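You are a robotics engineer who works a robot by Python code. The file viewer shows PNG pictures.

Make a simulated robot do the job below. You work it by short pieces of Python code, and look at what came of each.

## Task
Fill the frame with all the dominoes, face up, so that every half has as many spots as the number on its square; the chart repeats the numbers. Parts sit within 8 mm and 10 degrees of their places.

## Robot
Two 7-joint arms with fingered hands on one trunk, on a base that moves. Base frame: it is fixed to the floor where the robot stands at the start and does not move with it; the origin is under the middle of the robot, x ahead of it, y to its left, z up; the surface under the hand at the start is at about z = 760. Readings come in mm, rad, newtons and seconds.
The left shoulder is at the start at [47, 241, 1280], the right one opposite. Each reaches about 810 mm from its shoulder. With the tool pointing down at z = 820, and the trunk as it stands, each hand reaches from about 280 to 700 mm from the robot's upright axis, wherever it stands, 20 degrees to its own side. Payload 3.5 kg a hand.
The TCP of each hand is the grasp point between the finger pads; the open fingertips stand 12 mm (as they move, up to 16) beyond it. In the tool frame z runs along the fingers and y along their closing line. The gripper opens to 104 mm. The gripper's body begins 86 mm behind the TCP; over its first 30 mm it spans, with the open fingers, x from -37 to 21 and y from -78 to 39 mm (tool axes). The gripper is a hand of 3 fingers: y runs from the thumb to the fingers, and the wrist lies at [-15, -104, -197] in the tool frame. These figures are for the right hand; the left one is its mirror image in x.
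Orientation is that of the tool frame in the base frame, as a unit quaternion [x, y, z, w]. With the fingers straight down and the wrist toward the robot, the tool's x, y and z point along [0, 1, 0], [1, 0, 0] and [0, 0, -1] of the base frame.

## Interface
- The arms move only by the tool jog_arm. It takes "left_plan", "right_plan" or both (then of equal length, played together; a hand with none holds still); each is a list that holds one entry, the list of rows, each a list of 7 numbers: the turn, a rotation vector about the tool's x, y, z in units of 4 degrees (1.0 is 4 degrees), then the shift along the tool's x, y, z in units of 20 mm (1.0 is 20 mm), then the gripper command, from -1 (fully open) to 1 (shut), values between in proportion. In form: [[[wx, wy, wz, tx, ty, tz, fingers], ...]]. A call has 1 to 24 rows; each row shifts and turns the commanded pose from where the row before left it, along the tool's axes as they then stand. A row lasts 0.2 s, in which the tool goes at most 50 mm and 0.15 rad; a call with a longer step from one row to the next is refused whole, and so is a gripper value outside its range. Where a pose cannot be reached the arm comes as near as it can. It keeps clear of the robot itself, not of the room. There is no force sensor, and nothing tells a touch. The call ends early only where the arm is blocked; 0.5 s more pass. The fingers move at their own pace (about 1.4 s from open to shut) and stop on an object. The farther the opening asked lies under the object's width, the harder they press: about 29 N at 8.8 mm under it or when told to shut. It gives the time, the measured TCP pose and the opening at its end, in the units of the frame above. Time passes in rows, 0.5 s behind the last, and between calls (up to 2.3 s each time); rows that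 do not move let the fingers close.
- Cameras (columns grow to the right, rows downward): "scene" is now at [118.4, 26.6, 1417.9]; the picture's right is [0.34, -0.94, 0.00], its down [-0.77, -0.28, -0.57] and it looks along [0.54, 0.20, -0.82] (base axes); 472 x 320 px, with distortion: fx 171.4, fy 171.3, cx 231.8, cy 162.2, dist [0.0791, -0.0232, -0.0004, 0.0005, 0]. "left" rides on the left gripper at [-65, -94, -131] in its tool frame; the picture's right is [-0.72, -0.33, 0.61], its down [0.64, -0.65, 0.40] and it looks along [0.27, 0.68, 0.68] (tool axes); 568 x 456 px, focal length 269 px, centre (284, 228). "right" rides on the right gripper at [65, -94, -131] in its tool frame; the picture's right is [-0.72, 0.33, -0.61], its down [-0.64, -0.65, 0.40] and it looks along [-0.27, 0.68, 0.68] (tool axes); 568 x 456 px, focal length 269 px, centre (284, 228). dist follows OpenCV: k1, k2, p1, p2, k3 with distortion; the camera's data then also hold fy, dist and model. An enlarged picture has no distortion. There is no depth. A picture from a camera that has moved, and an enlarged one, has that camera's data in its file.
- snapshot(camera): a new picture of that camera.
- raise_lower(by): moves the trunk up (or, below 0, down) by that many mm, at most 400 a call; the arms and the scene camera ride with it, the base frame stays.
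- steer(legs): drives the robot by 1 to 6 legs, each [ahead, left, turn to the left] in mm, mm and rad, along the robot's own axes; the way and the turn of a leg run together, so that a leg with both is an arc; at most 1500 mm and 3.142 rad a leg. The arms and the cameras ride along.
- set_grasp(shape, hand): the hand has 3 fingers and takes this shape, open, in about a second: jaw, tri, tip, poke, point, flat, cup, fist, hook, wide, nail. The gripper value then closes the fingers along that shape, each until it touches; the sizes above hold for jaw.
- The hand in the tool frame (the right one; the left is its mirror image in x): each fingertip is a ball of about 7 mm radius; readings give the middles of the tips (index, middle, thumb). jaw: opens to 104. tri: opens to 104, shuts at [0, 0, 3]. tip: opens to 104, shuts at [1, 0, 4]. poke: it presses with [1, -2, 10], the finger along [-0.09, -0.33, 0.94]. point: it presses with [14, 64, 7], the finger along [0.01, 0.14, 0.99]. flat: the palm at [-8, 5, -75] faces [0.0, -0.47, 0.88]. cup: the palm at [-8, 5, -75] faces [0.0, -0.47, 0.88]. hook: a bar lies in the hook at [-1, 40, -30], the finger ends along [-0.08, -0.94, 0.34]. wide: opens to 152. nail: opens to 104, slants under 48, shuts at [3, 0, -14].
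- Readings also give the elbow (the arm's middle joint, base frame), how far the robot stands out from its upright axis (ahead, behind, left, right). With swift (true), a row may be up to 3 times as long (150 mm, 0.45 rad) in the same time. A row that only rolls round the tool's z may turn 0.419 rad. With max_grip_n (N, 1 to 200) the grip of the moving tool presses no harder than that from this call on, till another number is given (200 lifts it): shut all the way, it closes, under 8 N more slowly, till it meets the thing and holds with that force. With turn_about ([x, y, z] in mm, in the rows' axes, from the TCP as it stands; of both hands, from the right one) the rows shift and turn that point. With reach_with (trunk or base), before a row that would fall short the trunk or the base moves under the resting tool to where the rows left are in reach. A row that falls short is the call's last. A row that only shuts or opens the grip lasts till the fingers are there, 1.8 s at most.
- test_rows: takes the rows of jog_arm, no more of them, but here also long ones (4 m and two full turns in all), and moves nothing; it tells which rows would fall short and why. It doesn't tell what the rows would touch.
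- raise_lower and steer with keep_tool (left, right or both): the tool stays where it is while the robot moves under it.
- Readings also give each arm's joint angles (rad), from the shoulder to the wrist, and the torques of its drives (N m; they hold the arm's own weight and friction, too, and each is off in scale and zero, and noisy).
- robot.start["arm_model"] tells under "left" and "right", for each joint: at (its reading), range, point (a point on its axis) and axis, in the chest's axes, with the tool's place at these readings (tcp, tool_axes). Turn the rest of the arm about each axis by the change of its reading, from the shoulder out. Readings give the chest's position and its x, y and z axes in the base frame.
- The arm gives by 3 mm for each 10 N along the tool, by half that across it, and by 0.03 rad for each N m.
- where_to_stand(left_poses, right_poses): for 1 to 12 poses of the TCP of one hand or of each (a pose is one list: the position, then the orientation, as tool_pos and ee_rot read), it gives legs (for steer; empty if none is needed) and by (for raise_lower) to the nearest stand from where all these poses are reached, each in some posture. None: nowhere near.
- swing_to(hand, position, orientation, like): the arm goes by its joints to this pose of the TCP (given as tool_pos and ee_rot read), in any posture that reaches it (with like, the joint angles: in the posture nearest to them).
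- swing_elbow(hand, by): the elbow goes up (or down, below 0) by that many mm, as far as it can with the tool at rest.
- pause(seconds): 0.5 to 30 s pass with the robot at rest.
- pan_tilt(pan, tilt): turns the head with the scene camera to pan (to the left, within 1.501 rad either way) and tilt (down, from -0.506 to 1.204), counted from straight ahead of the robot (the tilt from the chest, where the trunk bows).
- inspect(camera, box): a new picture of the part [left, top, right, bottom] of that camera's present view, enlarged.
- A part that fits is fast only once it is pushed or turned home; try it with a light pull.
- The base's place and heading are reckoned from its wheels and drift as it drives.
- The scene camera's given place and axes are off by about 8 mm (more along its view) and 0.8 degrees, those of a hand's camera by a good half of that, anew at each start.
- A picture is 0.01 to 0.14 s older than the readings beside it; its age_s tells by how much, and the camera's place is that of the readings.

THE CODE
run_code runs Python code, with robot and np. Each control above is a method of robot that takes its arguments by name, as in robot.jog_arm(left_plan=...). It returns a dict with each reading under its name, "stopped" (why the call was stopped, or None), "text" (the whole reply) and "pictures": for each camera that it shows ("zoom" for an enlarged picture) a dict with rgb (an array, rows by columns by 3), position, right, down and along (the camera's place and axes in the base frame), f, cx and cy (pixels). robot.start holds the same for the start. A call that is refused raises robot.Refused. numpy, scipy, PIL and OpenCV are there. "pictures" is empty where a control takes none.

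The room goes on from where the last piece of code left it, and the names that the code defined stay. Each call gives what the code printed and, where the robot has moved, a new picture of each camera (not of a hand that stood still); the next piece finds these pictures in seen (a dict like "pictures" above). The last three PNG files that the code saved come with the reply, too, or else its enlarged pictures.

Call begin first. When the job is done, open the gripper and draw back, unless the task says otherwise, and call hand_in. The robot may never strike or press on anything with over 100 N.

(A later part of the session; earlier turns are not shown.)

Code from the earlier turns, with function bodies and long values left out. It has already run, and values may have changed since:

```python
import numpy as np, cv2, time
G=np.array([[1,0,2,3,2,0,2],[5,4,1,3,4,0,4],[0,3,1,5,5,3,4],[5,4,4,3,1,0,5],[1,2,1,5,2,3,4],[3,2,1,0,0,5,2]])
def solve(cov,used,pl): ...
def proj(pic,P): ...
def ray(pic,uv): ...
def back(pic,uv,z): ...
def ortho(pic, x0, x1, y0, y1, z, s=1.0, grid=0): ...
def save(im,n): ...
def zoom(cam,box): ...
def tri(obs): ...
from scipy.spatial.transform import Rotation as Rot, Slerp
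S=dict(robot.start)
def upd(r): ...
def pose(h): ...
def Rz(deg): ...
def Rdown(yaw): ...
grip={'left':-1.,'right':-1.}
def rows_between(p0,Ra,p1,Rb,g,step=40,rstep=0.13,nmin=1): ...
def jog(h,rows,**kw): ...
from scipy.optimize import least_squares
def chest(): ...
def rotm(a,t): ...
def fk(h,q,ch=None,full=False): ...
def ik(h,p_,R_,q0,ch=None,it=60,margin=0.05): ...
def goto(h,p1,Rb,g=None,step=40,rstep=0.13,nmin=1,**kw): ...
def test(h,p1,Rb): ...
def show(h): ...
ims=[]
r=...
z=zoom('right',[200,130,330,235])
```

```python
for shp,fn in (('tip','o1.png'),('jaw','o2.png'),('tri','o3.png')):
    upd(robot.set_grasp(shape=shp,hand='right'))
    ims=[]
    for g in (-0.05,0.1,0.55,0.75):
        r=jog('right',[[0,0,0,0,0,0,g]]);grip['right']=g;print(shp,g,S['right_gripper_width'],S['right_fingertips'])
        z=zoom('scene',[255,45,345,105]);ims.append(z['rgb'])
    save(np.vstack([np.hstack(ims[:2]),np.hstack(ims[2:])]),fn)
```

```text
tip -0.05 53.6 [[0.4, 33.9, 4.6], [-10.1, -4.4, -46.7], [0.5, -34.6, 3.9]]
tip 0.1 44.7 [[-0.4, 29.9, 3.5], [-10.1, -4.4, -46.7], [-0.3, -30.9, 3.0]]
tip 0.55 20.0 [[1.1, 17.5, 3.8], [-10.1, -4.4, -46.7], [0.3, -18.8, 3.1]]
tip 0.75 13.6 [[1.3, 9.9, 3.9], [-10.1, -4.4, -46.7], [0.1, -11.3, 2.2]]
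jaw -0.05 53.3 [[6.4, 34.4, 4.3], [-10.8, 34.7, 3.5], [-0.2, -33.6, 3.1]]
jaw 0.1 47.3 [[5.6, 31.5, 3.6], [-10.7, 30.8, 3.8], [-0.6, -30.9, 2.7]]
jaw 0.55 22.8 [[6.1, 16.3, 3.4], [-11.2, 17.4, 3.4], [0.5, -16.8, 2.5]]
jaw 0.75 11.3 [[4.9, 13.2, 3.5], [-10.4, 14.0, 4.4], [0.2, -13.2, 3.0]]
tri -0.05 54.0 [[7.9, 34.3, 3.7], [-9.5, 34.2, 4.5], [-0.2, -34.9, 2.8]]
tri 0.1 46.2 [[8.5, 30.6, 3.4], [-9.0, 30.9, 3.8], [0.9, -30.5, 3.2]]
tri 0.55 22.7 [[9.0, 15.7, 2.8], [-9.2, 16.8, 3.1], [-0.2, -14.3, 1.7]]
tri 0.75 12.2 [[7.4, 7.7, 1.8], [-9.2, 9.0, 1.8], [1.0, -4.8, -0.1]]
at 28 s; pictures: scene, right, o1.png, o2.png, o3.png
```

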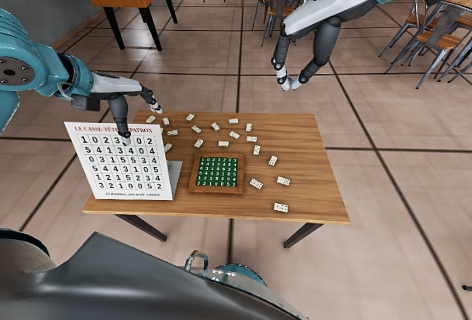

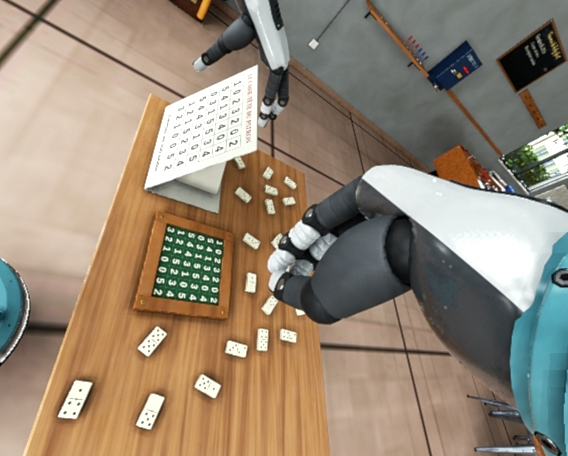

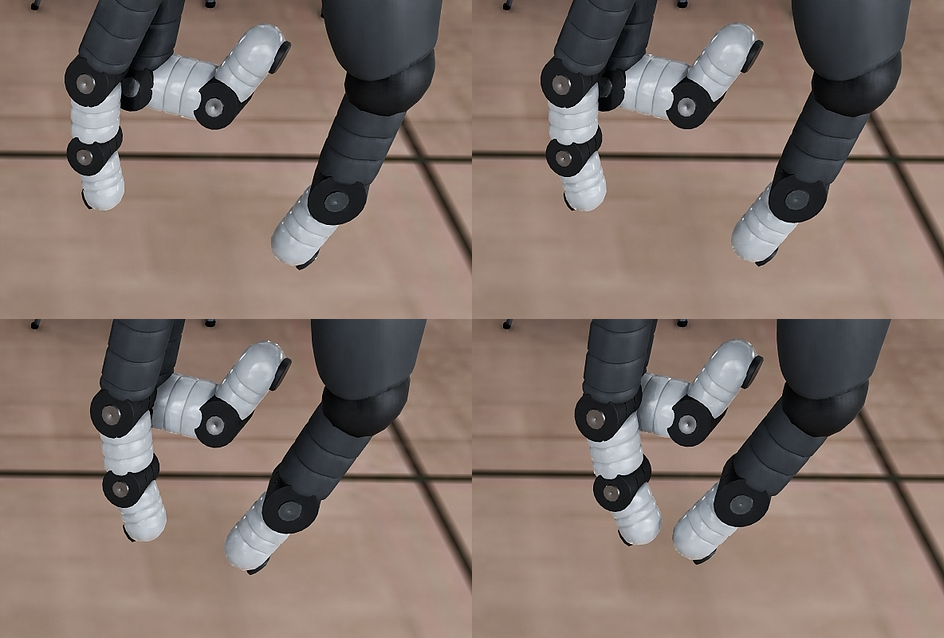

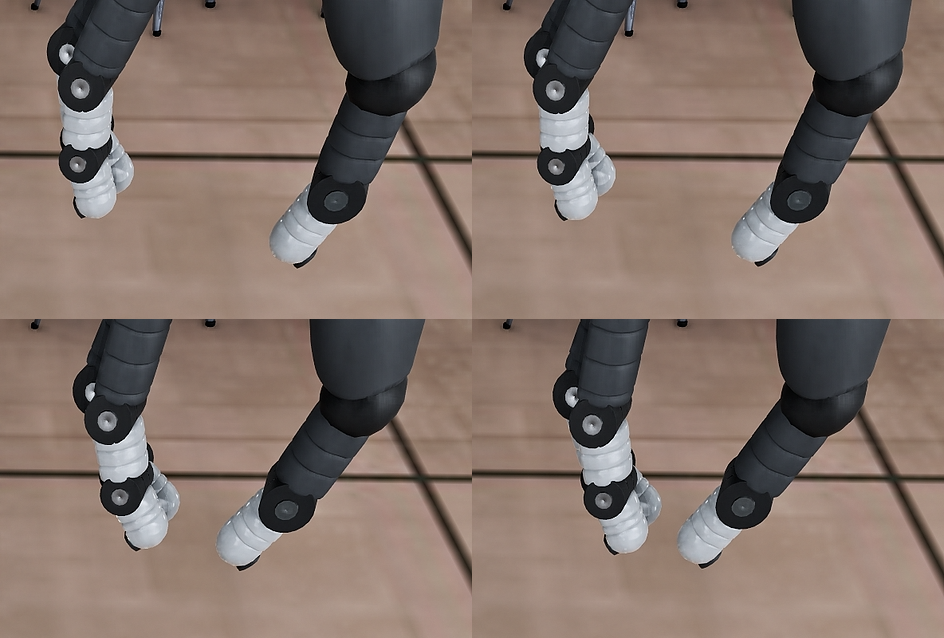

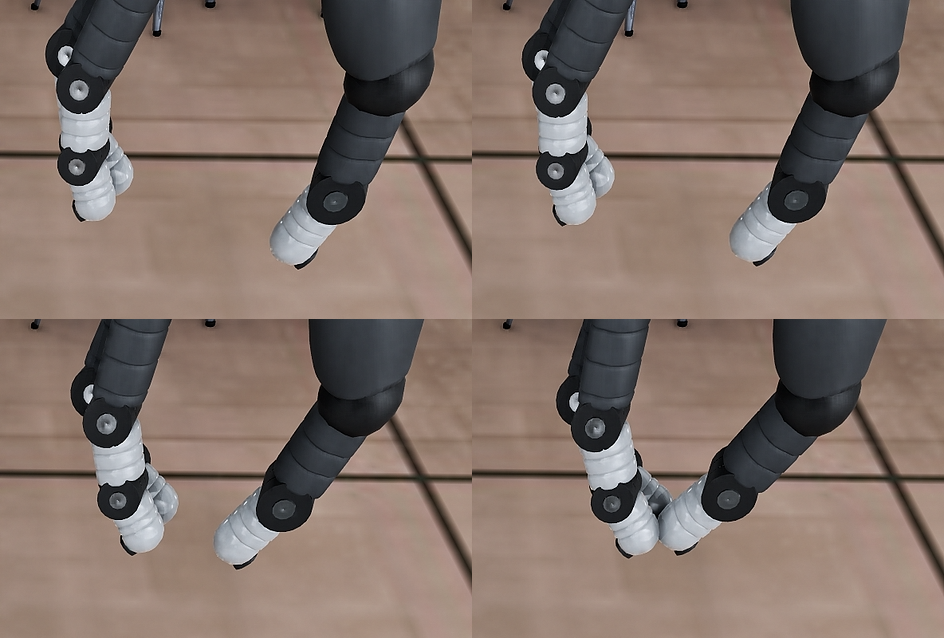

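```python
print(test('left',[150,560,1100],Rdown(30))['text'])
def yawrange(p_,ch,q0,base=0):
    q,ok=None,False
    rng=np.random.default_rng(0)
    for t in range(8):
        q,ok=ik('right',p_,Rdown(base+45),q0 if t==0 else q0+rng.normal(0,0.4,7),ch)
        if ok: break
    if not ok: return None
    out=[]
    for sg in(-1,1):
        qq=q.copy();a=45
        while abs(a)<260:
            q2,ok=ik('right',p_,Rdown(base+a+sg*10),qq,ch)
            if not ok: break
            qq=q2;a+=sg*10
        out.append(a)
    return out
q0=np.array([0.9,0.4,-0.8,1.4,1.0,-1.2,0.5])
for dz in(0,-100,-200):
    ch=(np.array([27.5,0,1281+dz]),chest()[1])
    print(dz)
    for x in(350,450,550,650):
        print(x,[yawrange(np.array([x,y,755.]),ch,q0) for y in(-400,-250,-100,50,200)])
```

```text
left hand would fall short: row 1, 2, 3 (row 1: joint 4 at its end (1 is at the shoulder); short by 99.0 mm and 0.175 rad; another posture of the arm reaches the last pose; with reach_with the robot looks for a place from which the rows are in reach)
left fingertips at the last pose, as now bent (base frame): [[204.0, 586.0, 1097.0], [196.0, 602.0, 1096.0], [99.0, 533.0, 1098.0]]
0
350 [[-225, 185], [-165, 235], [-115, 235], [-55, 155], [25, 85]]
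450 [[-135, 75], [-135, 125], [-105, 125], [-35, 95], None]
550 [None, [-75, 55], [-55, 65], None, None]
650 [None, None, None, None, None]
-100
350 [[-125, 205], [-105, 255], [-75, 255], [-45, 195], [15, 115]]
450 [[-195, 135], [-115, 205], [-85, 205], [-55, 125], [25, 75]]
550 [[-115, 55], [-105, 85], [-85, 95], [-25, 75], None]
650 [None, None, None, None, None]
-200
350 [[-5, 205], [25, 245], [-45, 265], [-25, 255], [15, 125]]
450 [[-135, 185], [-105, 215], [-95, 225], [-35, 155], [15, 95]]
550 [[-125, 75], [-125, 115], [-75, 115], [-45, 95], None]
650 [None, [-75, 55], [-45, 55], None, None]
at 28 s; pictures: scene
```

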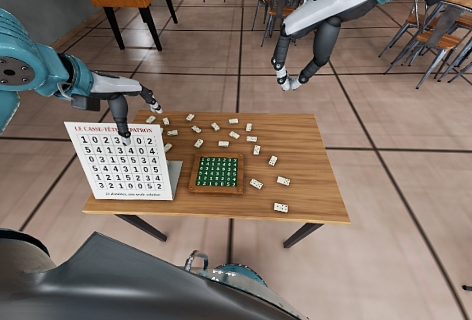

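```python
for P,yw in(([250,620,1120],40),([150,700,1100],60),([100,700,1080],80),([300,560,1120],30)):
    print(P,yw,test('left',P,Rdown(yw))['text'][:200])
```

```text
[250, 620, 1120] 40 every row is in reach
left fingertips at the last pose, as now bent (base frame): [[299.0, 655.0, 1116.0], [289.0, 669.0, 1115.0], [205.0, 585.0, 1117.0]]
[150, 700, 1100] 60 left hand would fall short: row 1 (row 1: joint 4 at its end (1 is at the shoulder); short by 73.0 mm and 0.192 rad; another posture of the arm reaches the last pose; with reach_with the robot looks f
[100, 700, 1080] 80 left hand would fall short: row 1, 2, 3, 4 (row 1: joint 4 at its end (1 is at the shoulder); short by 87.0 mm and 0.279 rad; another posture of the arm reaches the last pose; with reach_with the robo
[300, 560, 1120] 30 every row is in reach
left fingertips at the last pose, as now bent (base frame): [[354.0, 587.0, 1116.0], [346.0, 602.0, 1115.0], [249.0, 533.0, 1117.0]]
at 28 s; pictures: scene
```

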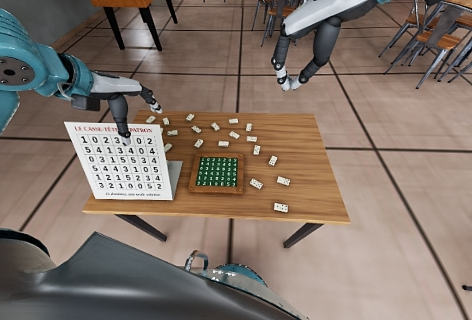

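```python
r=goto('left',[250,620,1130],Rdown(40));show('left')
t=test('left',[60,720,1130],Rdown(80))['text'];print(t[:200])
if t.startswith('every'):
    r=goto('left',[60,720,1130],Rdown(80));show('left')
print(S['stands out'],S['left_elbow'])
r=goto('right',[420,-150,1130],Rdown(150),g=0.2);show('right')
```

```text
left [251.6, 621.7, 1128.0] [0.42, 0.907, -0.002, 0.001] w 103.8 [[-6.2, 58.3, 2.9], [11.0, 58.7, 3.6], [0.4, -59.2, 1.9]] q [-0.476, 0.904, 1.314, 2.059, 0.972, -1.751, 0.342] t 30.5
every row is in reach
left fingertips at the last pose, as now bent (base frame): [[76.0, 778.0, 1129.0], [59.0, 782.0, 1128.0], [49.0, 664.0, 1129.0]]
left [61.0, 720.5, 1129.5] [0.091, 0.996, 0.003, 0.002] w 103.8 [[-6.2, 58.3, 2.9], [11.0, 58.7, 3.6], [0.4, -59.2, 1.9]] q [-0.759, 0.714, 1.731, 1.909, 0.77, -1.772, 0.466] t 32.3
[497.0, 240.0, 798.0, 364.0] [-110.9, 460.0, 1144.6]
right [420.3, -149.8, 1131.6] [-0.5, 0.866, -0.001, 0.001] w 40.6 [[9.1, 28.1, 4.4], [-8.7, 28.3, 4.3], [0.1, -28.2, 2.8]] q [1.522, 0.538, -1.203, 1.429, 2.093, -1.915, -1.553] t 34.7
at 35 s; pictures: scene, right, left
```

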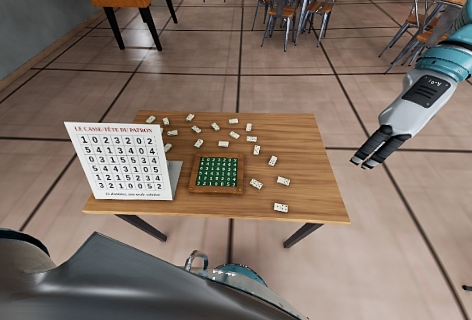

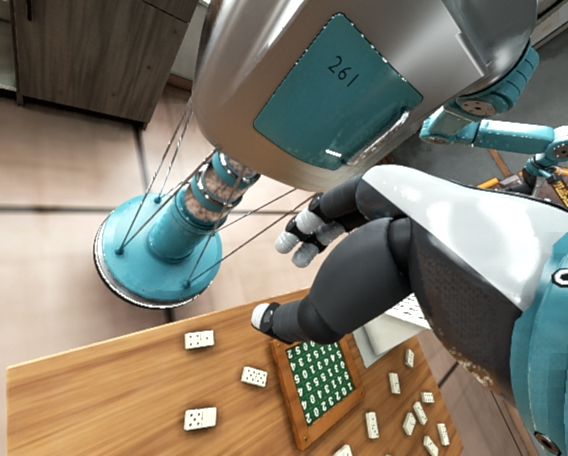

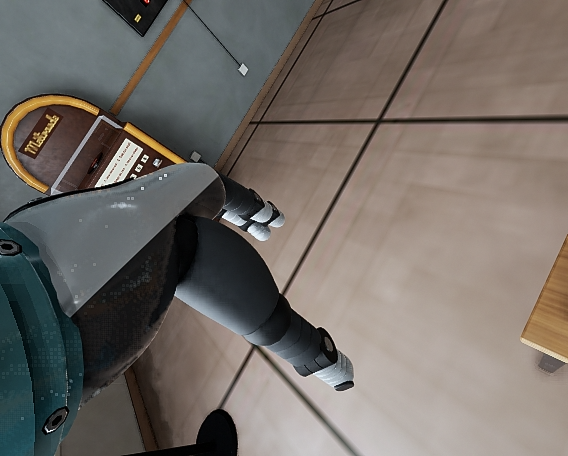

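```python
sl=seen['left'];print(back(sl,np.array([[215,430],[150,452],[160,200],[90,250],[300,20]],float),0))
pic_all=zoom('scene',[130,100,300,220])
pic_all2=zoom('scene',[130,105,230,175])
r=upd(robot.pan_tilt(pan=1.5,tilt=0.6))
```

```text
[[-1212.36002617  1301.02337625     0.        ]
 [-1812.30510747  1528.31533884     0.        ]
 [-1183.00021636  4179.64643909     0.        ]
 [-3050.89316639  5392.15509962     0.        ]
 [ 1651.66472603  4145.92662919     0.        ]]
at 36 s; pictures: scene, 069_zoom.png, 070_zoom.png
```

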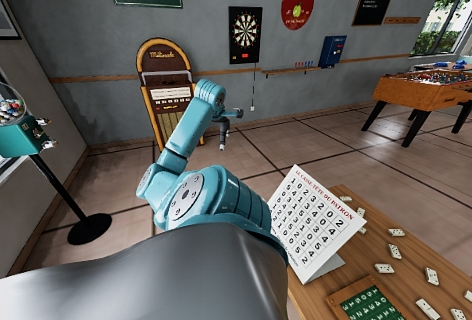

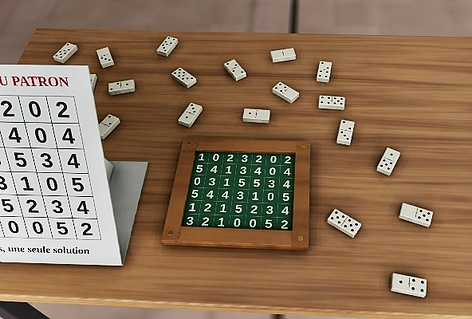

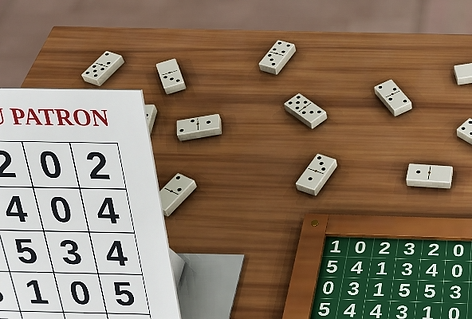

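```python
r=goto('right',[420,-190,1131],Rdown(30));show('right')
r=upd(robot.steer(legs=[[48,120,0],[0,0,0.637]]));print(S['robot x, y, heading'])
r=upd(robot.raise_lower(by=-100));print(r['text'])
r=upd(robot.pan_tilt(pan=-0.3,tilt=0.9))
```

```text
right [419.0, -189.3, 1130.3] [0.501, 0.866, 0.002, -0.001] w 40.6 [[9.1, 28.1, 4.4], [-8.7, 28.3, 4.3], [0.1, -28.2, 2.8]] q [1.548, 1.107, -1.276, 2.285, 1.276, -1.241, 0.691] t 40.2
[47.8, 118.7, 0.649]
time: 45.0
left_tool_pos: [-341.9, 727.8, 1030.3]
left_ee_rot: [-0.235, 0.972, 0.002, -0.001]
left_gripper_width: 103.8
left_shape: jaw
left_fingertips: [[-6.2, 58.3, 2.9], [11.0, 58.7, 3.6], [0.4, -59.2, 1.9]]
left_joint angles: [-0.473, 0.714, 1.785, 1.901, 0.62, -1.895, 0.253]
left_joint torques: [-3.38, 9.74, 2.06, 4.04, -0.16, 0.82, 0.14]
left_elbow: [-272.8, 451.0, 1011.3]
right_tool_pos: [493.5, 221.5, 1031.0]
right_ee_rot: [0.197, 0.98, 0.002, -0.001]
right_gripper_width: 40.6
right_shape: tri
right_fingertips: [[9.1, 28.1, 4.4], [-8.7, 28.3, 4.3], [0.1, -28.2, 2.8]]
right_joint angles: [1.244, 1.052, -0.826, 2.386, 1.229, -1.457, 0.679]
right_joint torques: [8.84, 3.32, 2.93, 0.17, -0.18, 0.8, 0.41]
right_elbow: [525.6, -133.7, 1119.6]
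trunk travel left (down, up): [-276.0, 478.0]
robot x, y, heading: [47.7, 118.7, 0.649]
stands out: [483.0, 240.0, 798.0, 562.0]
chest position: [88.9, 150.4, 1182.5]
chest axes: [[0.7879, 0.5981, -0.1463], [-0.6046, 0.7965, 0.0], [0.1165, 0.0884, 0.9892]]
head pan, tilt: [1.499, 0.602]
at 47 s; pictures: scene, right, left
```

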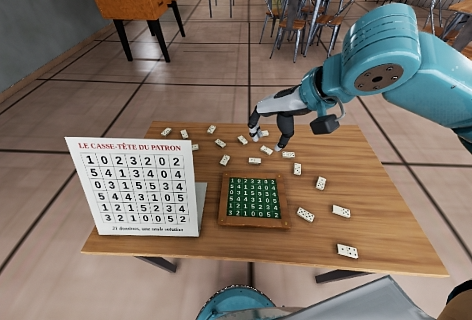

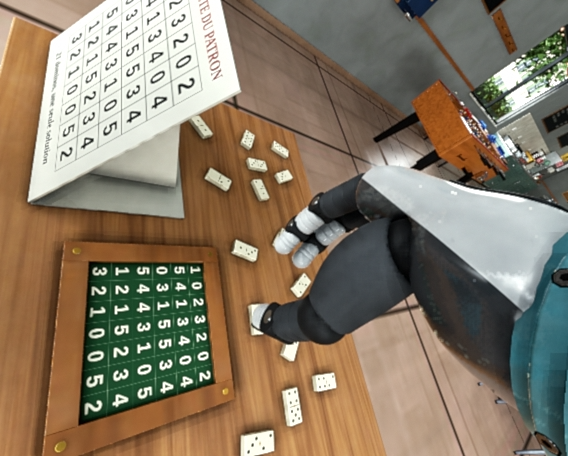

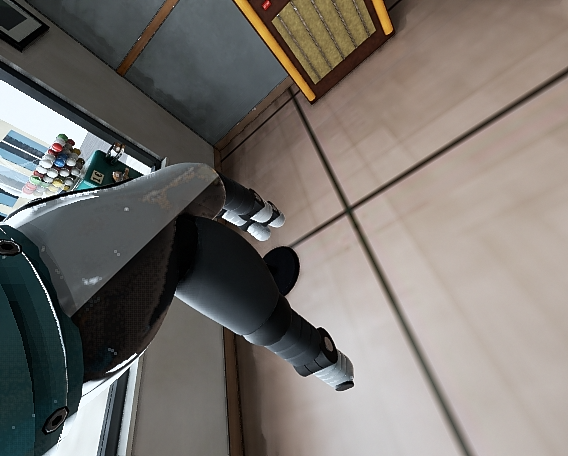

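```python
CAL=[]
F0=np.array([497,232,745.]);TH=16.5
def T2B(u,v,z): return np.r_[F0[:2]+(Rz(TH)@[u,v,0])[:2],z]
def snap(cam='right'): return robot.snapshot(camera=cam)['pictures'][cam]
def box_for(pic,P,pad=4):
    uv=proj(pic,np.array(P));lo=uv.min(0)-pad;hi=uv.max(0)+pad
    H,W=pic['rgb'].shape[:2]
    return [max(0,lo[0]),max(0,lo[1]),min(W,hi[0]),min(H,hi[1])]
def calshot():
    s=snap()
    z=zoom('right',box_for(s,[T2B(a,b,745) for a in(-80,80) for b in(-92,92)]))
    z['tool']=pose('right');z['q']=S['right_joint angles'];CAL.append(z);return z
def camTCP(target,yaw,zt,px=(170,260)):
    R=Rdown(yaw);d=R@(np.array([-0.27,0.68,0.68])+(px[0]-284)/269*np.array([-0.72,0.33,-0.61])+(px[1]-228)/269*np.array([-0.64,-0.65,0.40]))
    zc=zt+131;t=(target[2]-zc)/d[2];c=target-t*d
    return c-R@np.array([65,-94,-131.])
calshot()
for yw,zt in((60,900),(100,860),(140,900),(170,850)):
    P=camTCP(F0,yw,zt);print(P.round())
    t=test('right',P,Rdown(yw))['text']
    if not t.startswith('every'): print(t);break
    goto('right',P,Rdown(yw));show('right');calshot()
```

```text
[523. 171. 900.]
right [523.3, 171.2, 901.8] [0.258, 0.966, -0.001, -0.003] w 40.6 [[9.1, 28.1, 4.4], [-8.7, 28.3, 4.3], [0.1, -28.2, 2.8]] q [0.826, 1.295, -0.934, 2.386, 0.845, -1.054, 0.73] t 48.5
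[555. 220. 860.]
right [557.7, 220.7, 856.6] [-0.085, 0.996, 0.001, 0.001] w 40.6 [[9.1, 28.1, 4.4], [-8.7, 28.3, 4.3], [0.1, -28.2, 2.8]] q [0.949, 1.059, -1.016, 1.874, 1.466, -0.948, -0.464] t 50.8
[562. 247. 900.]
right [559.6, 245.8, 900.7] [-0.426, 0.905, 0.0, 0.001] w 40.6 [[9.1, 28.1, 4.4], [-8.7, 28.3, 4.3], [0.1, -28.2, 2.8]] q [1.175, 0.792, -1.002, 1.504, 1.789, -1.466, -1.215] t 52.4
[523. 283. 850.]
right [527.4, 284.2, 852.2] [-0.641, 0.767, 0.0, -0.001] w 40.6 [[9.1, 28.1, 4.4], [-8.7, 28.3, 4.3], [0.1, -28.2, 2.8]] q [1.227, 0.508, -1.141, 1.218, 1.756, -1.655, -1.669] t 53.6
at 54 s; pictures: scene, right, 087_zoom.png, 091_zoom.png, 095_zoom.png
```

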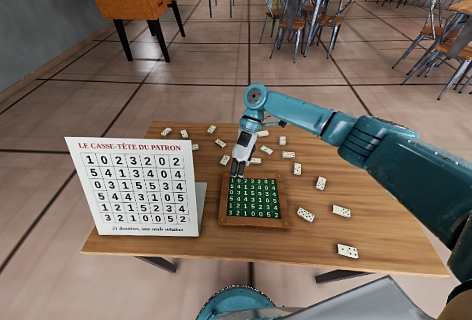

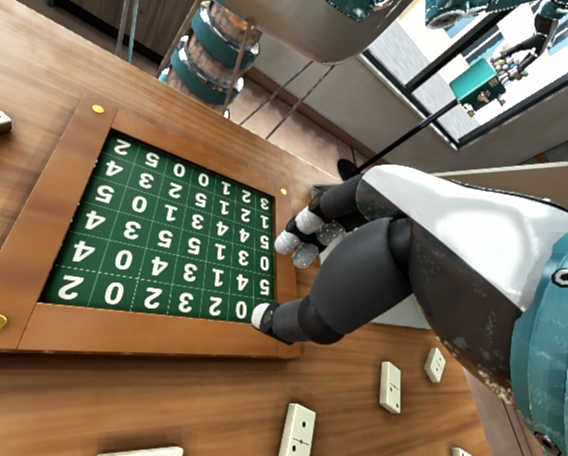

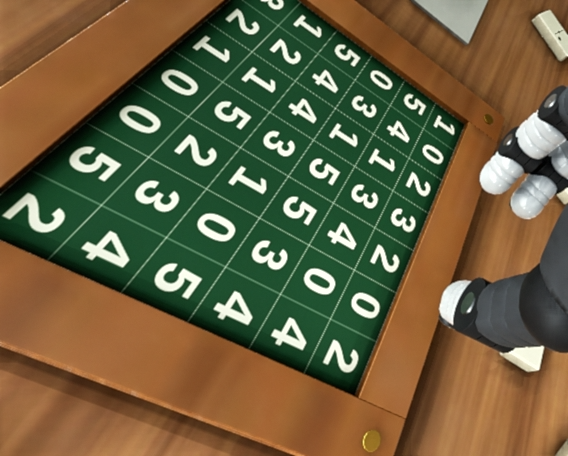

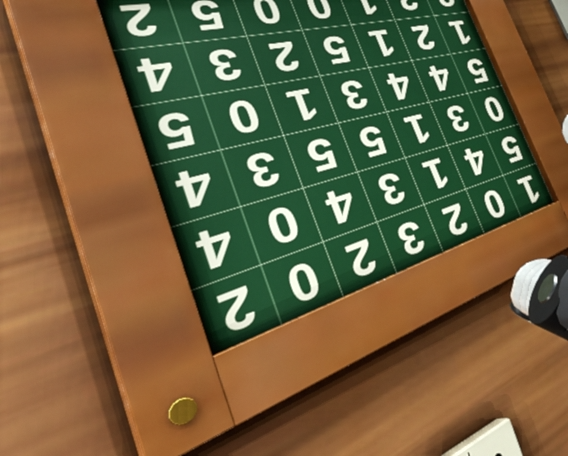

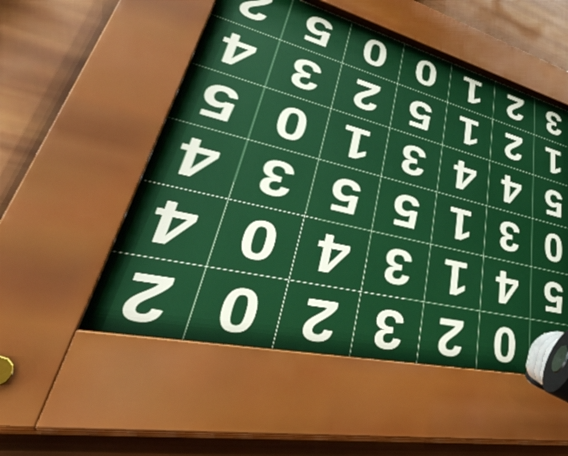

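```python
for yw,zt,px in((120,820,(170,260)),(80,820,(170,260)),(45,850,(150,230)),(20,900,(100,200)),(90,950,(170,300))):
    P=camTCP(F0,yw,zt,px);print(P.round())
    t=test('right',P,Rdown(yw))['text']
    if not t.startswith('every'): print(t);continue
    goto('right',P,Rdown(yw));show('right');calshot()
def orthoT(pic,u0,u1,v0,v1,z,s=1.0,grid=0):
    us=u1-np.arange(int(round((u1-u0)*s)))/s; vs=v1-np.arange(int(round((v1-v0)*s)))/s
    U,V=np.meshgrid(us,vs,indexing='ij');c,sn=np.cos(np.radians(TH)),np.sin(np.radians(TH))
    P=np.stack([F0[0]+c*U-sn*V,F0[1]+sn*U+c*V,np.full_like(U,z)],-1)
    uv=proj(pic,P).astype(np.float32)
    im=cv2.remap(np.ascontiguousarray(pic['rgb']),uv[...,0],uv[...,1],cv2.INTER_CUBIC)
    if grid:
        for x in np.arange(np.ceil(u0/grid)*grid,u1,grid):
            r=int((u1-x)*s); cv2.line(im,(0,r),(8,r),(0,255,255),1); cv2.putText(im,str(int(x)),(10,r+4),0,0.4,(0,255,255),1)
        for y in np.arange(np.ceil(v0/grid)*grid,v1,grid):
            c=int((v1-y)*s); cv2.line(im,(c,0),(c,8),(0,255,255),1); cv2.putText(im,str(int(y)),(c-10,20),0,0.4,(0,255,255),1)
    return im
def mosaic(ims,nc):
    h=max(i.shape[0] for i in ims);w=max(i.shape[1] for i in ims);nr=(len(ims)+nc-1)//nc
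    M=np.zeros((nr*h,nc*w,3),np.uint8)
    for k,i in enumerate(ims): M[k//nc*h:k//nc*h+i.shape[0],k%nc*w:k%nc*w+i.shape[1]]=i
    return M
save(mosaic([orthoT(c,-100,100,-110,110,745,1.6,50) for c in CAL],4),'o1.png')
for c in CAL:
    p_,R_=c['tool'];print((R_.T@(c['position']-p_)).round(1),(R_.T@c['along']).round(4),(R_.T@c['right']).round(4))
```

```text
[547. 258. 820.]
right [545.1, 256.2, 820.1] [-0.259, 0.966, -0.002, 0.001] w 40.6 [[9.1, 28.1, 4.4], [-8.7, 28.3, 4.3], [0.1, -28.2, 2.8]] q [0.988, 0.831, -1.052, 1.606, 1.599, -1.096, -0.922] t 55.3
[552. 220. 820.]
right [552.1, 220.3, 818.4] [0.088, 0.996, 0.001, 0.0] w 40.6 [[9.1, 28.1, 4.4], [-8.7, 28.3, 4.3], [0.1, -28.2, 2.8]] q [0.796, 1.044, -0.997, 1.962, 1.037, -0.846, 0.08] t 56.9
[537. 152. 850.]
right [535.3, 151.4, 851.4] [0.382, 0.924, 0.003, 0.0] w 40.6 [[9.1, 28.1, 4.4], [-8.7, 28.3, 4.3], [0.1, -28.2, 2.8]] q [0.583, 1.251, -0.873, 2.358, 0.529, -1.103, 1.021] t 58.5
[501.  81. 900.]
right hand would fall short: row 1, 2 (row 1: joint 4 at its end (1 is at the shoulder); short by 5.0 mm and 0.017 rad; the last pose is in reach with the trunk moved by 100.0 mm; with reach_with the robot looks for a place from which the rows are in reach)
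right fingertips at the last pose, as now bent (base frame): [[526.0, 100.0, 895.0], [533.0, 83.0, 895.0], [477.0, 72.0, 896.0]]
[518. 208. 950.]
right [519.5, 207.9, 949.9] [-0.004, 1.0, 0.0, 0.001] w 40.6 [[9.1, 28.1, 4.4], [-8.7, 28.3, 4.3], [0.1, -28.2, 2.8]] q [0.974, 1.141, -0.824, 2.192, 1.37, -1.133, -0.012] t 60.4
[  64.   -95.1 -131.3] [-0.2703  0.6864  0.675 ] [-0.7186  0.3229 -0.616 ]
[  65.7  -94.5 -130.9] [-0.2696  0.6847  0.6771] [-0.7178  0.3259 -0.6152]
[  67.1  -96.3 -131.9] [-0.2695  0.6838  0.6781] [-0.7183  0.3262 -0.6145]
[  64.6  -94.8 -133. ] [-0.2685  0.684   0.6782] [-0.7208  0.3244 -0.6125]
[  65.4  -92.2 -130.8] [-0.2681  0.6825  0.68  ] [-0.72    0.3271 -0.6121]
[  65.4  -93.7 -131.9] [-0.2688  0.684   0.6781] [-0.7182  0.3268 -0.6143]
[  63.8  -91.4 -133.5] [-0.2678  0.6837  0.6789] [-0.7188  0.3274 -0.6132]
[  64.4  -93.6 -131.7] [-0.2691  0.683   0.6791] [-0.7185  0.3271 -0.6136]
[  64.5  -91.2 -132.1] [-0.2699  0.6813  0.6804] [-0.7196  0.3269 -0.6128]
at 60 s; pictures: scene, right, o1.png
```

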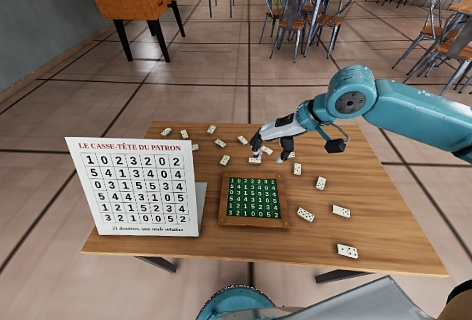

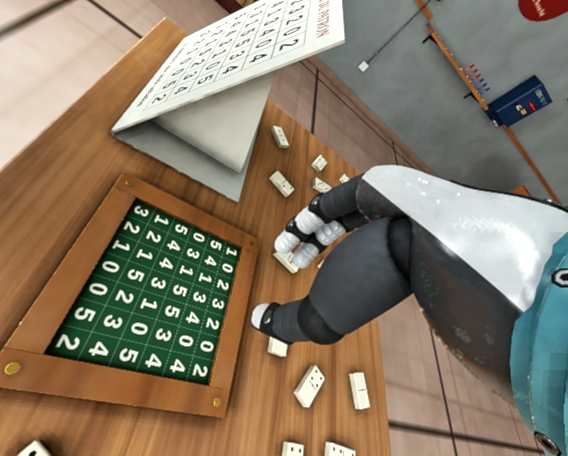

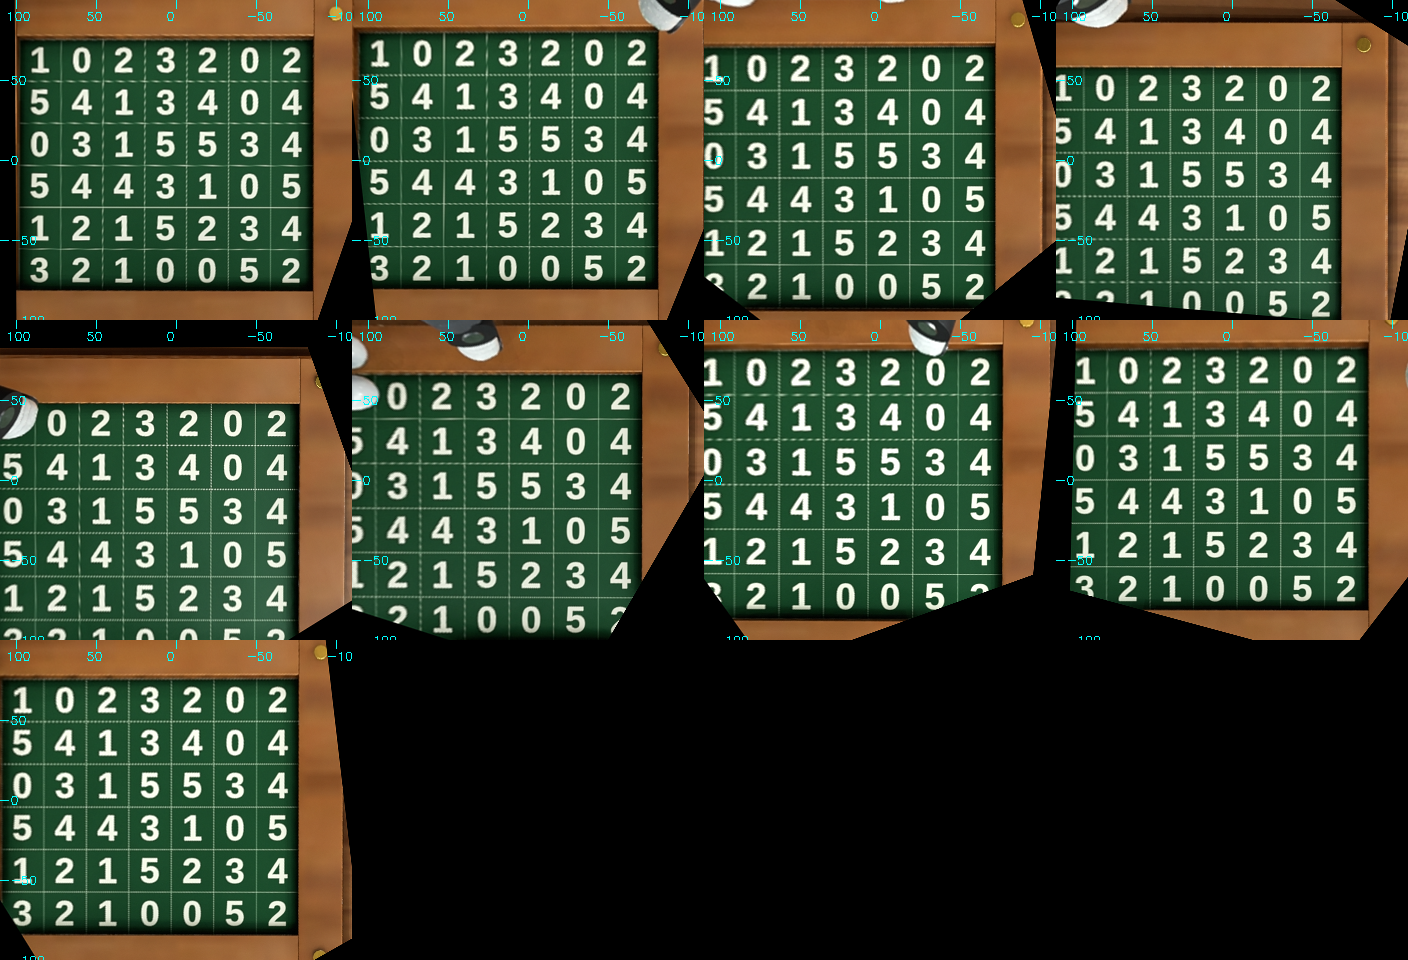

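```python
from scipy import ndimage as ndi
def digits(pic,z=745,s=4):
    im=orthoT(pic,-120,120,-125,135,z,s).astype(float)
    r,g,b=im[...,0],im[...,1],im[...,2]
    green=(g>r+12)&(g>b+5)
    w=(r>130)&(b>120)&(g>130)
    w=ndi.binary_opening(w,np.ones((4,4)))
    L,n=ndi.label(w);out=[]
    for i,sl in enumerate(ndi.find_objects(L)):
        m=L==i+1;a=m.sum()/s/s
        if not 35<a<130: continue
        ring=ndi.binary_dilation(m,iterations=8)&~ndi.binary_dilation(m,iterations=4)
        if green[ring].mean()<0.9: continue
        cy,cx=ndi.center_of_mass(m);out.append((120-cy/s,135-cx/s,a))
    return np.array(out)
OBS=[]
offs=[(-3,7),(0,13),(-7,21),(-22,24),(-32,17),(-18,27),(-11,21),(0,14),(-4,16)]
for k,c in enumerate(CAL):
    D=digits(c);o=np.array(offs[k],float)
    rr=np.round(2.5-(D[:,0]-o[0])/26.8).astype(int);cc=np.round(3-(D[:,1]-o[1])/26.8).astype(int)
    res=np.c_[D[:,0]-o[0]-(2.5-rr)*26.8,D[:,1]-o[1]-(3-cc)*26.8]
    print(k,len(D),np.abs(res).max(0).round(1),rr.min(),rr.max(),cc.min(),cc.max())
    for d,r_,c_ in zip(D,rr,cc): OBS.append((k,r_,c_,*proj(c,T2B(d[0],d[1],745))))
OBS=np.array(OBS)
def campose(pic): return np.array(pic['position']),np.array([pic['right'],pic['down'],pic['along']]).T
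def withpose(pic,c,Rc):
    q=dict(pic);q['position']=c;q['right'],q['down'],q['along']=Rc[:,0],Rc[:,1],Rc[:,2];return q
def orthon(R): U,_,Vt=np.linalg.svd(R);return U@Vt
def corr(pic,x):
    c,Rc=campose(pic);Rc=orthon(Rc);return withpose(pic,c+Rc@x[:3],Rc@Rot.from_rotvec(x[3:6]).as_matrix())
def resid(x,free=True):
    out=[];fx,fy,fz,th,pit=x[6:11];do=np.r_[[0,0],x[11:21]].reshape(6,2)
    for k,c in enumerate(CAL):
        o=OBS[OBS[:,0]==k];rr=o[:,1].astype(int);cc=o[:,2].astype(int)
        uv=np.c_[(2.5-rr)*pit,(3-cc)*pit]+do[G[rr,cc]]
        P=np.c_[uv,np.zeros(len(uv))]@Rz(th).T+[fx,fy,fz]
        e=x[21+6*k:27+6*k]
        q=corr(corr(c,e),x[:6])
        out.append(((proj(q,P)-o[:,3:])/0.4).ravel());out.append(e/np.array([1,1,1,.002,.002,.002]))
    return np.concatenate(out)
x0=np.r_[np.zeros(6),497,240,755,16.5,25.5,np.zeros(10),np.zeros(6*len(CAL))]
sol=least_squares(resid,x0,loss='soft_l1',x_scale='jac');x=sol.x
np.set_printoptions(suppress=True,linewidth=150)
cov=np.linalg.inv(sol.jac.T@sol.jac);sd=np.sqrt(np.diag(cov))
print(x[:11].round(4),sd[:11].round(4),x[11:21].round(2),np.sqrt(np.mean(sol.fun**2)))
print(x[21:].reshape(-1,6).round(4))
```

```text
0 42 [2.2 2.3] 0 5 0 6
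1 41 [1.1 1.1] 0 5 0 6
2 41 [5.4 3. ] 0 5 0 6
3 36 [1.4 2.3] 0 5 0 6
4 40 [2.5 5. ] 0 5 0 6
5 38 [3.7 4.9] 0 5 0 6
6 36 [11.8  4.1] 0 5 0 6
7 41 [2.2 5.5] 0 5 0 6
8 42 [1.3 1.3] 0 5 0 6
[-80.8971  55.0349  79.1717   0.0164  -0.0082  -0.0083 480.0817 231.1638 642.8598  17.4758  24.7794] [ 75.958   50.4684  84.2424   0.0103   0.007    0.0115   0.7383   0.7255 124.1794   0.9685   0.1339] [-0.88 -0.03 -0.35  0.   -0.17 -0.56 -0.33 -0.66  0.17  0.08] 0.3198672527350772
[[ 0.0124 -0.1741  0.0468  0.0001  0.0001 -0.0014]
 [ 0.8576  0.2106  0.0357 -0.0004  0.0011 -0.0001]
 [ 1.153  -0.4141  0.0009 -0.0011  0.0003  0.0009]
 [-0.7821 -0.0594  0.3234 -0.0008 -0.0008 -0.0004]
 [-0.02    0.5071  0.0465  0.0019  0.0001  0.0001]
 [ 0.1442  0.1412  0.3817  0.0005 -0.0004  0.0002]
 [-1.1725  1.0027 -0.6822 -0.0002 -0.0019 -0.0007]
 [ 0.5941 -0.5691 -0.2209  0.0003  0.0011  0.0009]
 [-0.9118 -0.432  -0.017   0.      0.0001  0.0004]]
at 60 s; pictures: none, as the robot has not moved
```

```python
def camTCP2(target,R,dist,px=(170,260)):
    d=R@(np.array([-0.27,0.68,0.68])+(px[0]-284)/269*np.array([-0.72,0.33,-0.61])+(px[1]-228)/269*np.array([-0.64,-0.65,0.40]));d/=np.linalg.norm(d)
    return target-dist*d-R@np.array([65,-94,-131.])
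F0=np.array([480,231,750.])
n0=len(CAL)
for yw,rv,dist in((90,(25,0,0),300),(90,(-25,0,0),320),(100,(0,25,0),320),(90,(0,-25,0),320),(70,(20,-20,0),300)):
    R=Rdown(yw)@Rot.from_rotvec(np.radians(rv)).as_matrix()
    P=camTCP2(F0,R,dist);print(P.round())
    if P[2]<850: print('low');continue
    t=test('right',P,R)['text']
    if not t.startswith('every'): print(t);continue
    goto('right',P,R);show('right');calshot()
TH=17.4
save(mosaic([orthoT(c,-100,100,-110,110,750,1.6,50) for c in CAL[n0:]],3),'o1.png')
```

```text
[534. 260. 891.]
right [536.1, 259.2, 888.8] [0.005, 0.975, -0.22, -0.002] w 40.6 [[9.1, 28.1, 4.4], [-8.7, 28.3, 4.3], [0.1, -28.2, 2.8]] q [1.201, 0.667, -1.084, 1.751, 1.19, -1.574, 0.031] t 61.6
[533. 126. 876.]
right [531.9, 126.2, 878.4] [0.0, 0.976, 0.218, -0.003] w 40.6 [[9.1, 28.1, 4.4], [-8.7, 28.3, 4.3], [0.1, -28.2, 2.8]] q [-0.307, 0.932, 0.278, 2.086, 1.773, -0.85, -0.963] t 64.4
[600. 210. 871.]
right [601.8, 212.5, 870.1] [-0.085, 0.973, -0.022, -0.214] w 40.6 [[9.1, 28.1, 4.4], [-8.7, 28.3, 4.3], [0.1, -28.2, 2.8]] q [0.927, 0.703, -0.578, 1.22, 1.635, -1.576, -0.723] t 66.1
[461. 189. 916.]
right hand would fall short: row 3 (row 3: joint 4 at its end (1 is at the shoulder); short by 24.0 mm and 0.14 rad; the last pose is in reach with the trunk moved by 100.0 mm; with reach_with the robot looks for a place from which the rows are in reach)
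right fingertips at the last pose, as now bent (base frame): [[453.0, 216.0, 908.0], [469.0, 216.0, 916.0], [461.0, 160.0, 913.0]]
[488. 248. 903.]
right [485.2, 248.5, 901.0] [0.172, 0.955, -0.196, 0.141] w 40.6 [[9.1, 28.1, 4.4], [-8.7, 28.3, 4.3], [0.1, -28.2, 2.8]] q [1.031, 0.571, -1.051, 2.169, 0.658, -1.915, 0.51] t 68.1
at 68 s; pictures: scene, right, o1.png
```

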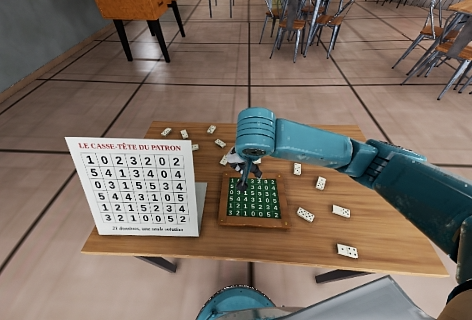

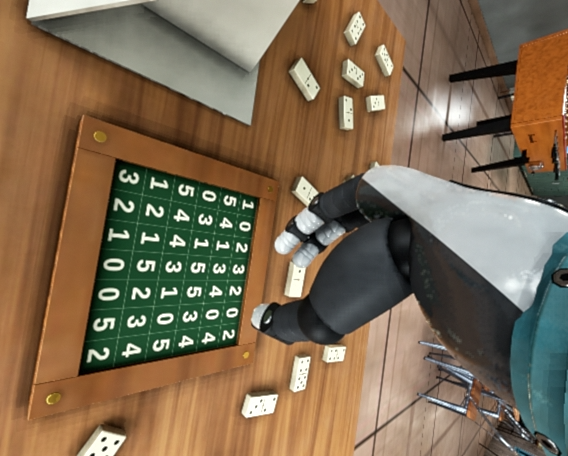

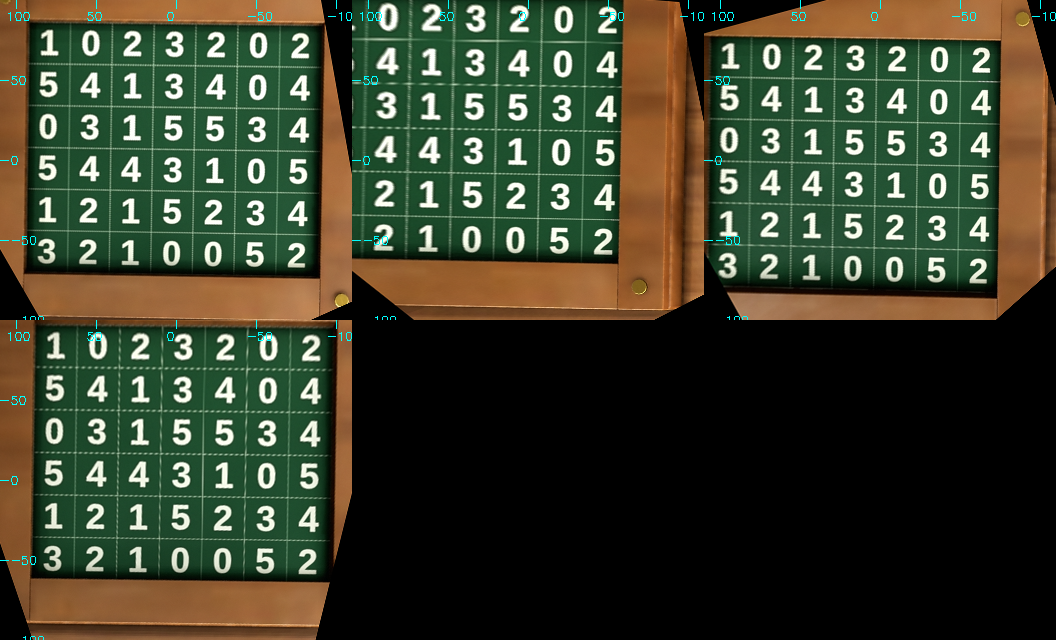

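```python
OBS=[]
for k,c in enumerate(CAL):
    D=digits(c,766);pit=24.8
    o=np.array([np.angle(np.exp(2j*np.pi*(D[:,0]/pit-0.5)).mean()),np.angle(np.exp(2j*np.pi*(D[:,1]/pit)).mean())])/2/np.pi*pit
    rr=np.round(2.5-(D[:,0]-o[0])/pit).astype(int);cc=np.round(3-(D[:,1]-o[1])/pit).astype(int)
    res=np.c_[D[:,0]-o[0]-(2.5-rr)*pit,D[:,1]-o[1]-(3-cc)*pit]
    print(k,len(D),o.round(1),np.abs(res).max(0).round(1),rr.min(),rr.max(),cc.min(),cc.max())
    for d,r_,c_ in zip(D,rr,cc): OBS.append((k,r_,c_,*proj(c,T2B(d[0],d[1],766))))
OBS=np.array(OBS)
x0=np.r_[np.zeros(6),480,231,766,17.4,24.8,np.zeros(10),np.zeros(6*len(CAL))]
sol=least_squares(resid,x0,loss='soft_l1',x_scale='jac');x=sol.x
cov=np.linalg.inv(sol.jac.T@sol.jac);sd=np.sqrt(np.diag(cov))
print(x[:11].round(4),sd[:11].round(4),x[11:21].round(2),np.sqrt(np.mean(sol.fun**2)))
print(x[21:].reshape(-1,6).round(4))
```

```text
0 42 [7.8 0.2] [1.8 1.6] 0 5 0 6
1 41 [8.7 1.6] [1.6 1.4] 0 5 0 6
2 41 [4.8 6.5] [1.7 1.3] 0 5 0 6
3 36 [ 0.6 10.7] [2.  1.6] 0 5 0 6
4 40 [-4.6  8.9] [1.9 1.8] 0 5 0 6
5 38 [2.2 9.6] [2.1 1.8] 0 5 0 6
6 39 [9.5 7. ] [2.1 2.2] 0 5 0 6
7 41 [ 8.2 -1.3] [1.7 1.4] 0 5 0 6
8 42 [8.3 5.2] [1.8 1.6] 0 5 0 6
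9 42 [6.1 2. ] [1.8 1.5] 0 5 0 6
10 42 [ 11.7 -11. ] [3.2 2.8] 0 5 -1 5
11 42 [3.8 6.4] [2.2 1.6] 0 5 0 6
12 42 [ 9.4 -0.8] [1.7 2. ] 0 5 0 6
[ -2.9876   2.0503  -8.3804   0.0119  -0.0053  -0.003  479.5688 230.9263 771.6814  17.0487  24.7644] [1.372  0.909  1.9505 0.002  0.0015 0.0022 0.5973 0.6148 1.6902 0.1808 0.1388] [-0.86 -0.04 -0.34  0.   -0.18 -0.55 -0.33 -0.66  0.17  0.09] 0.9607984182806131
[[  0.1488  -0.3872   0.4527   0.0002   0.0006  -0.0016]
 [  0.6349   0.5831  -0.4927  -0.0005   0.0008  -0.0001]
 [  1.5166  -0.1843   0.0371  -0.0014   0.0002   0.0006]
 [ -0.8041  -0.1901   0.2996  -0.0006  -0.0007  -0.0004]
 [ -0.0549  -0.0025   0.2946   0.0022   0.0005  -0.    ]
 [  0.2371   0.5893   0.0155   0.0002  -0.0005  -0.    ]
 [ -1.3562   1.2988  -1.0916  -0.0004  -0.0009  -0.001 ]
 [  0.7107  -0.3741  -0.2906   0.0005   0.0014   0.0007]
 [ -0.8205  -0.105   -0.2484  -0.0005   0.0002  -0.0001]
 [  0.6363  -0.0031  -0.1019   0.0011  -0.0007   0.    ]
 [ -4.9408 -14.0209  17.4228   0.0001  -0.0008   0.0004]
 [  0.9561   0.5838  -0.4308   0.0001  -0.0017  -0.0003]
 [ -0.5088  -0.1224   0.1647  -0.0006   0.0018   0.0017]]
at 68 s; pictures: none, as the robot has not moved
```

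```python
OBS[OBS[:,0]==10,2]+=1
sol=least_squares(resid,x0,loss='soft_l1',x_scale='jac');x=sol.x
cov=np.linalg.inv(sol.jac.T@sol.jac);sd=np.sqrt(np.diag(cov))
print(x[:11].round(4),sd[:11].round(4),x[11:21].round(2),np.sqrt(np.mean(sol.fun**2)))
print(x[21:].reshape(-1,6).round(4))
XC=x[:6].copy();XF=x.copy()
F0=x[6:9].copy();TH=x[9];PIT=x[10]
cc_=[corr(corr(c,x[21+6*k:27+6*k]),XC) for k,c in enumerate(CAL)]
save(orthoT(cc_[9],-110,110,-120,120,F0[2],4,10),'o1.png')
save(orthoT(cc_[11],-110,110,-120,120,F0[2],4,10),'o2.png')
```

```text
[ -1.4963   1.0921  -9.8847   0.0113  -0.0048  -0.002  479.6743 231.389  774.0493  16.9706  24.7533] [1.2566 0.8498 1.9336 0.0018 0.0014 0.002  0.6058 0.5948 1.3851 0.1641 0.1485] [-0.88 -0.02 -0.33  0.   -0.16 -0.56 -0.32 -0.66  0.18  0.09] 0.3328462736347871
[[ 0.0905 -0.6846  0.7869  0.0004  0.0006 -0.0015]
 [ 0.4974  0.1576 -0.2503 -0.0005  0.0007 -0.0001]
 [ 1.6075 -0.3873  0.345  -0.0014  0.0001  0.0006]
 [-0.6859 -0.1423  0.5241 -0.0006 -0.0006 -0.0005]
 [ 0.0516  0.1866  0.3581  0.0021  0.0006 -0.0002]
 [ 0.3946  0.5329  0.2742  0.0002 -0.0005 -0.    ]
 [-1.3297  0.9596 -0.8149 -0.0005 -0.001  -0.001 ]
 [ 0.4787 -0.8614 -0.1393  0.0004  0.0013  0.0007]
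 [-0.7832 -0.331   0.0897 -0.0004  0.0002 -0.    ]
 [ 0.4073  0.3396 -0.4304  0.0008 -0.0011 -0.    ]
 [-0.6743 -0.1043 -0.8628  0.0003 -0.0003  0.0008]
 [ 0.178  -0.0706 -0.3072  0.0006 -0.0017 -0.0002]
 [-0.2526  0.4183  0.2628 -0.0011  0.0015  0.0015]]
at 68 s; pictures: o1.png, o2.png
```

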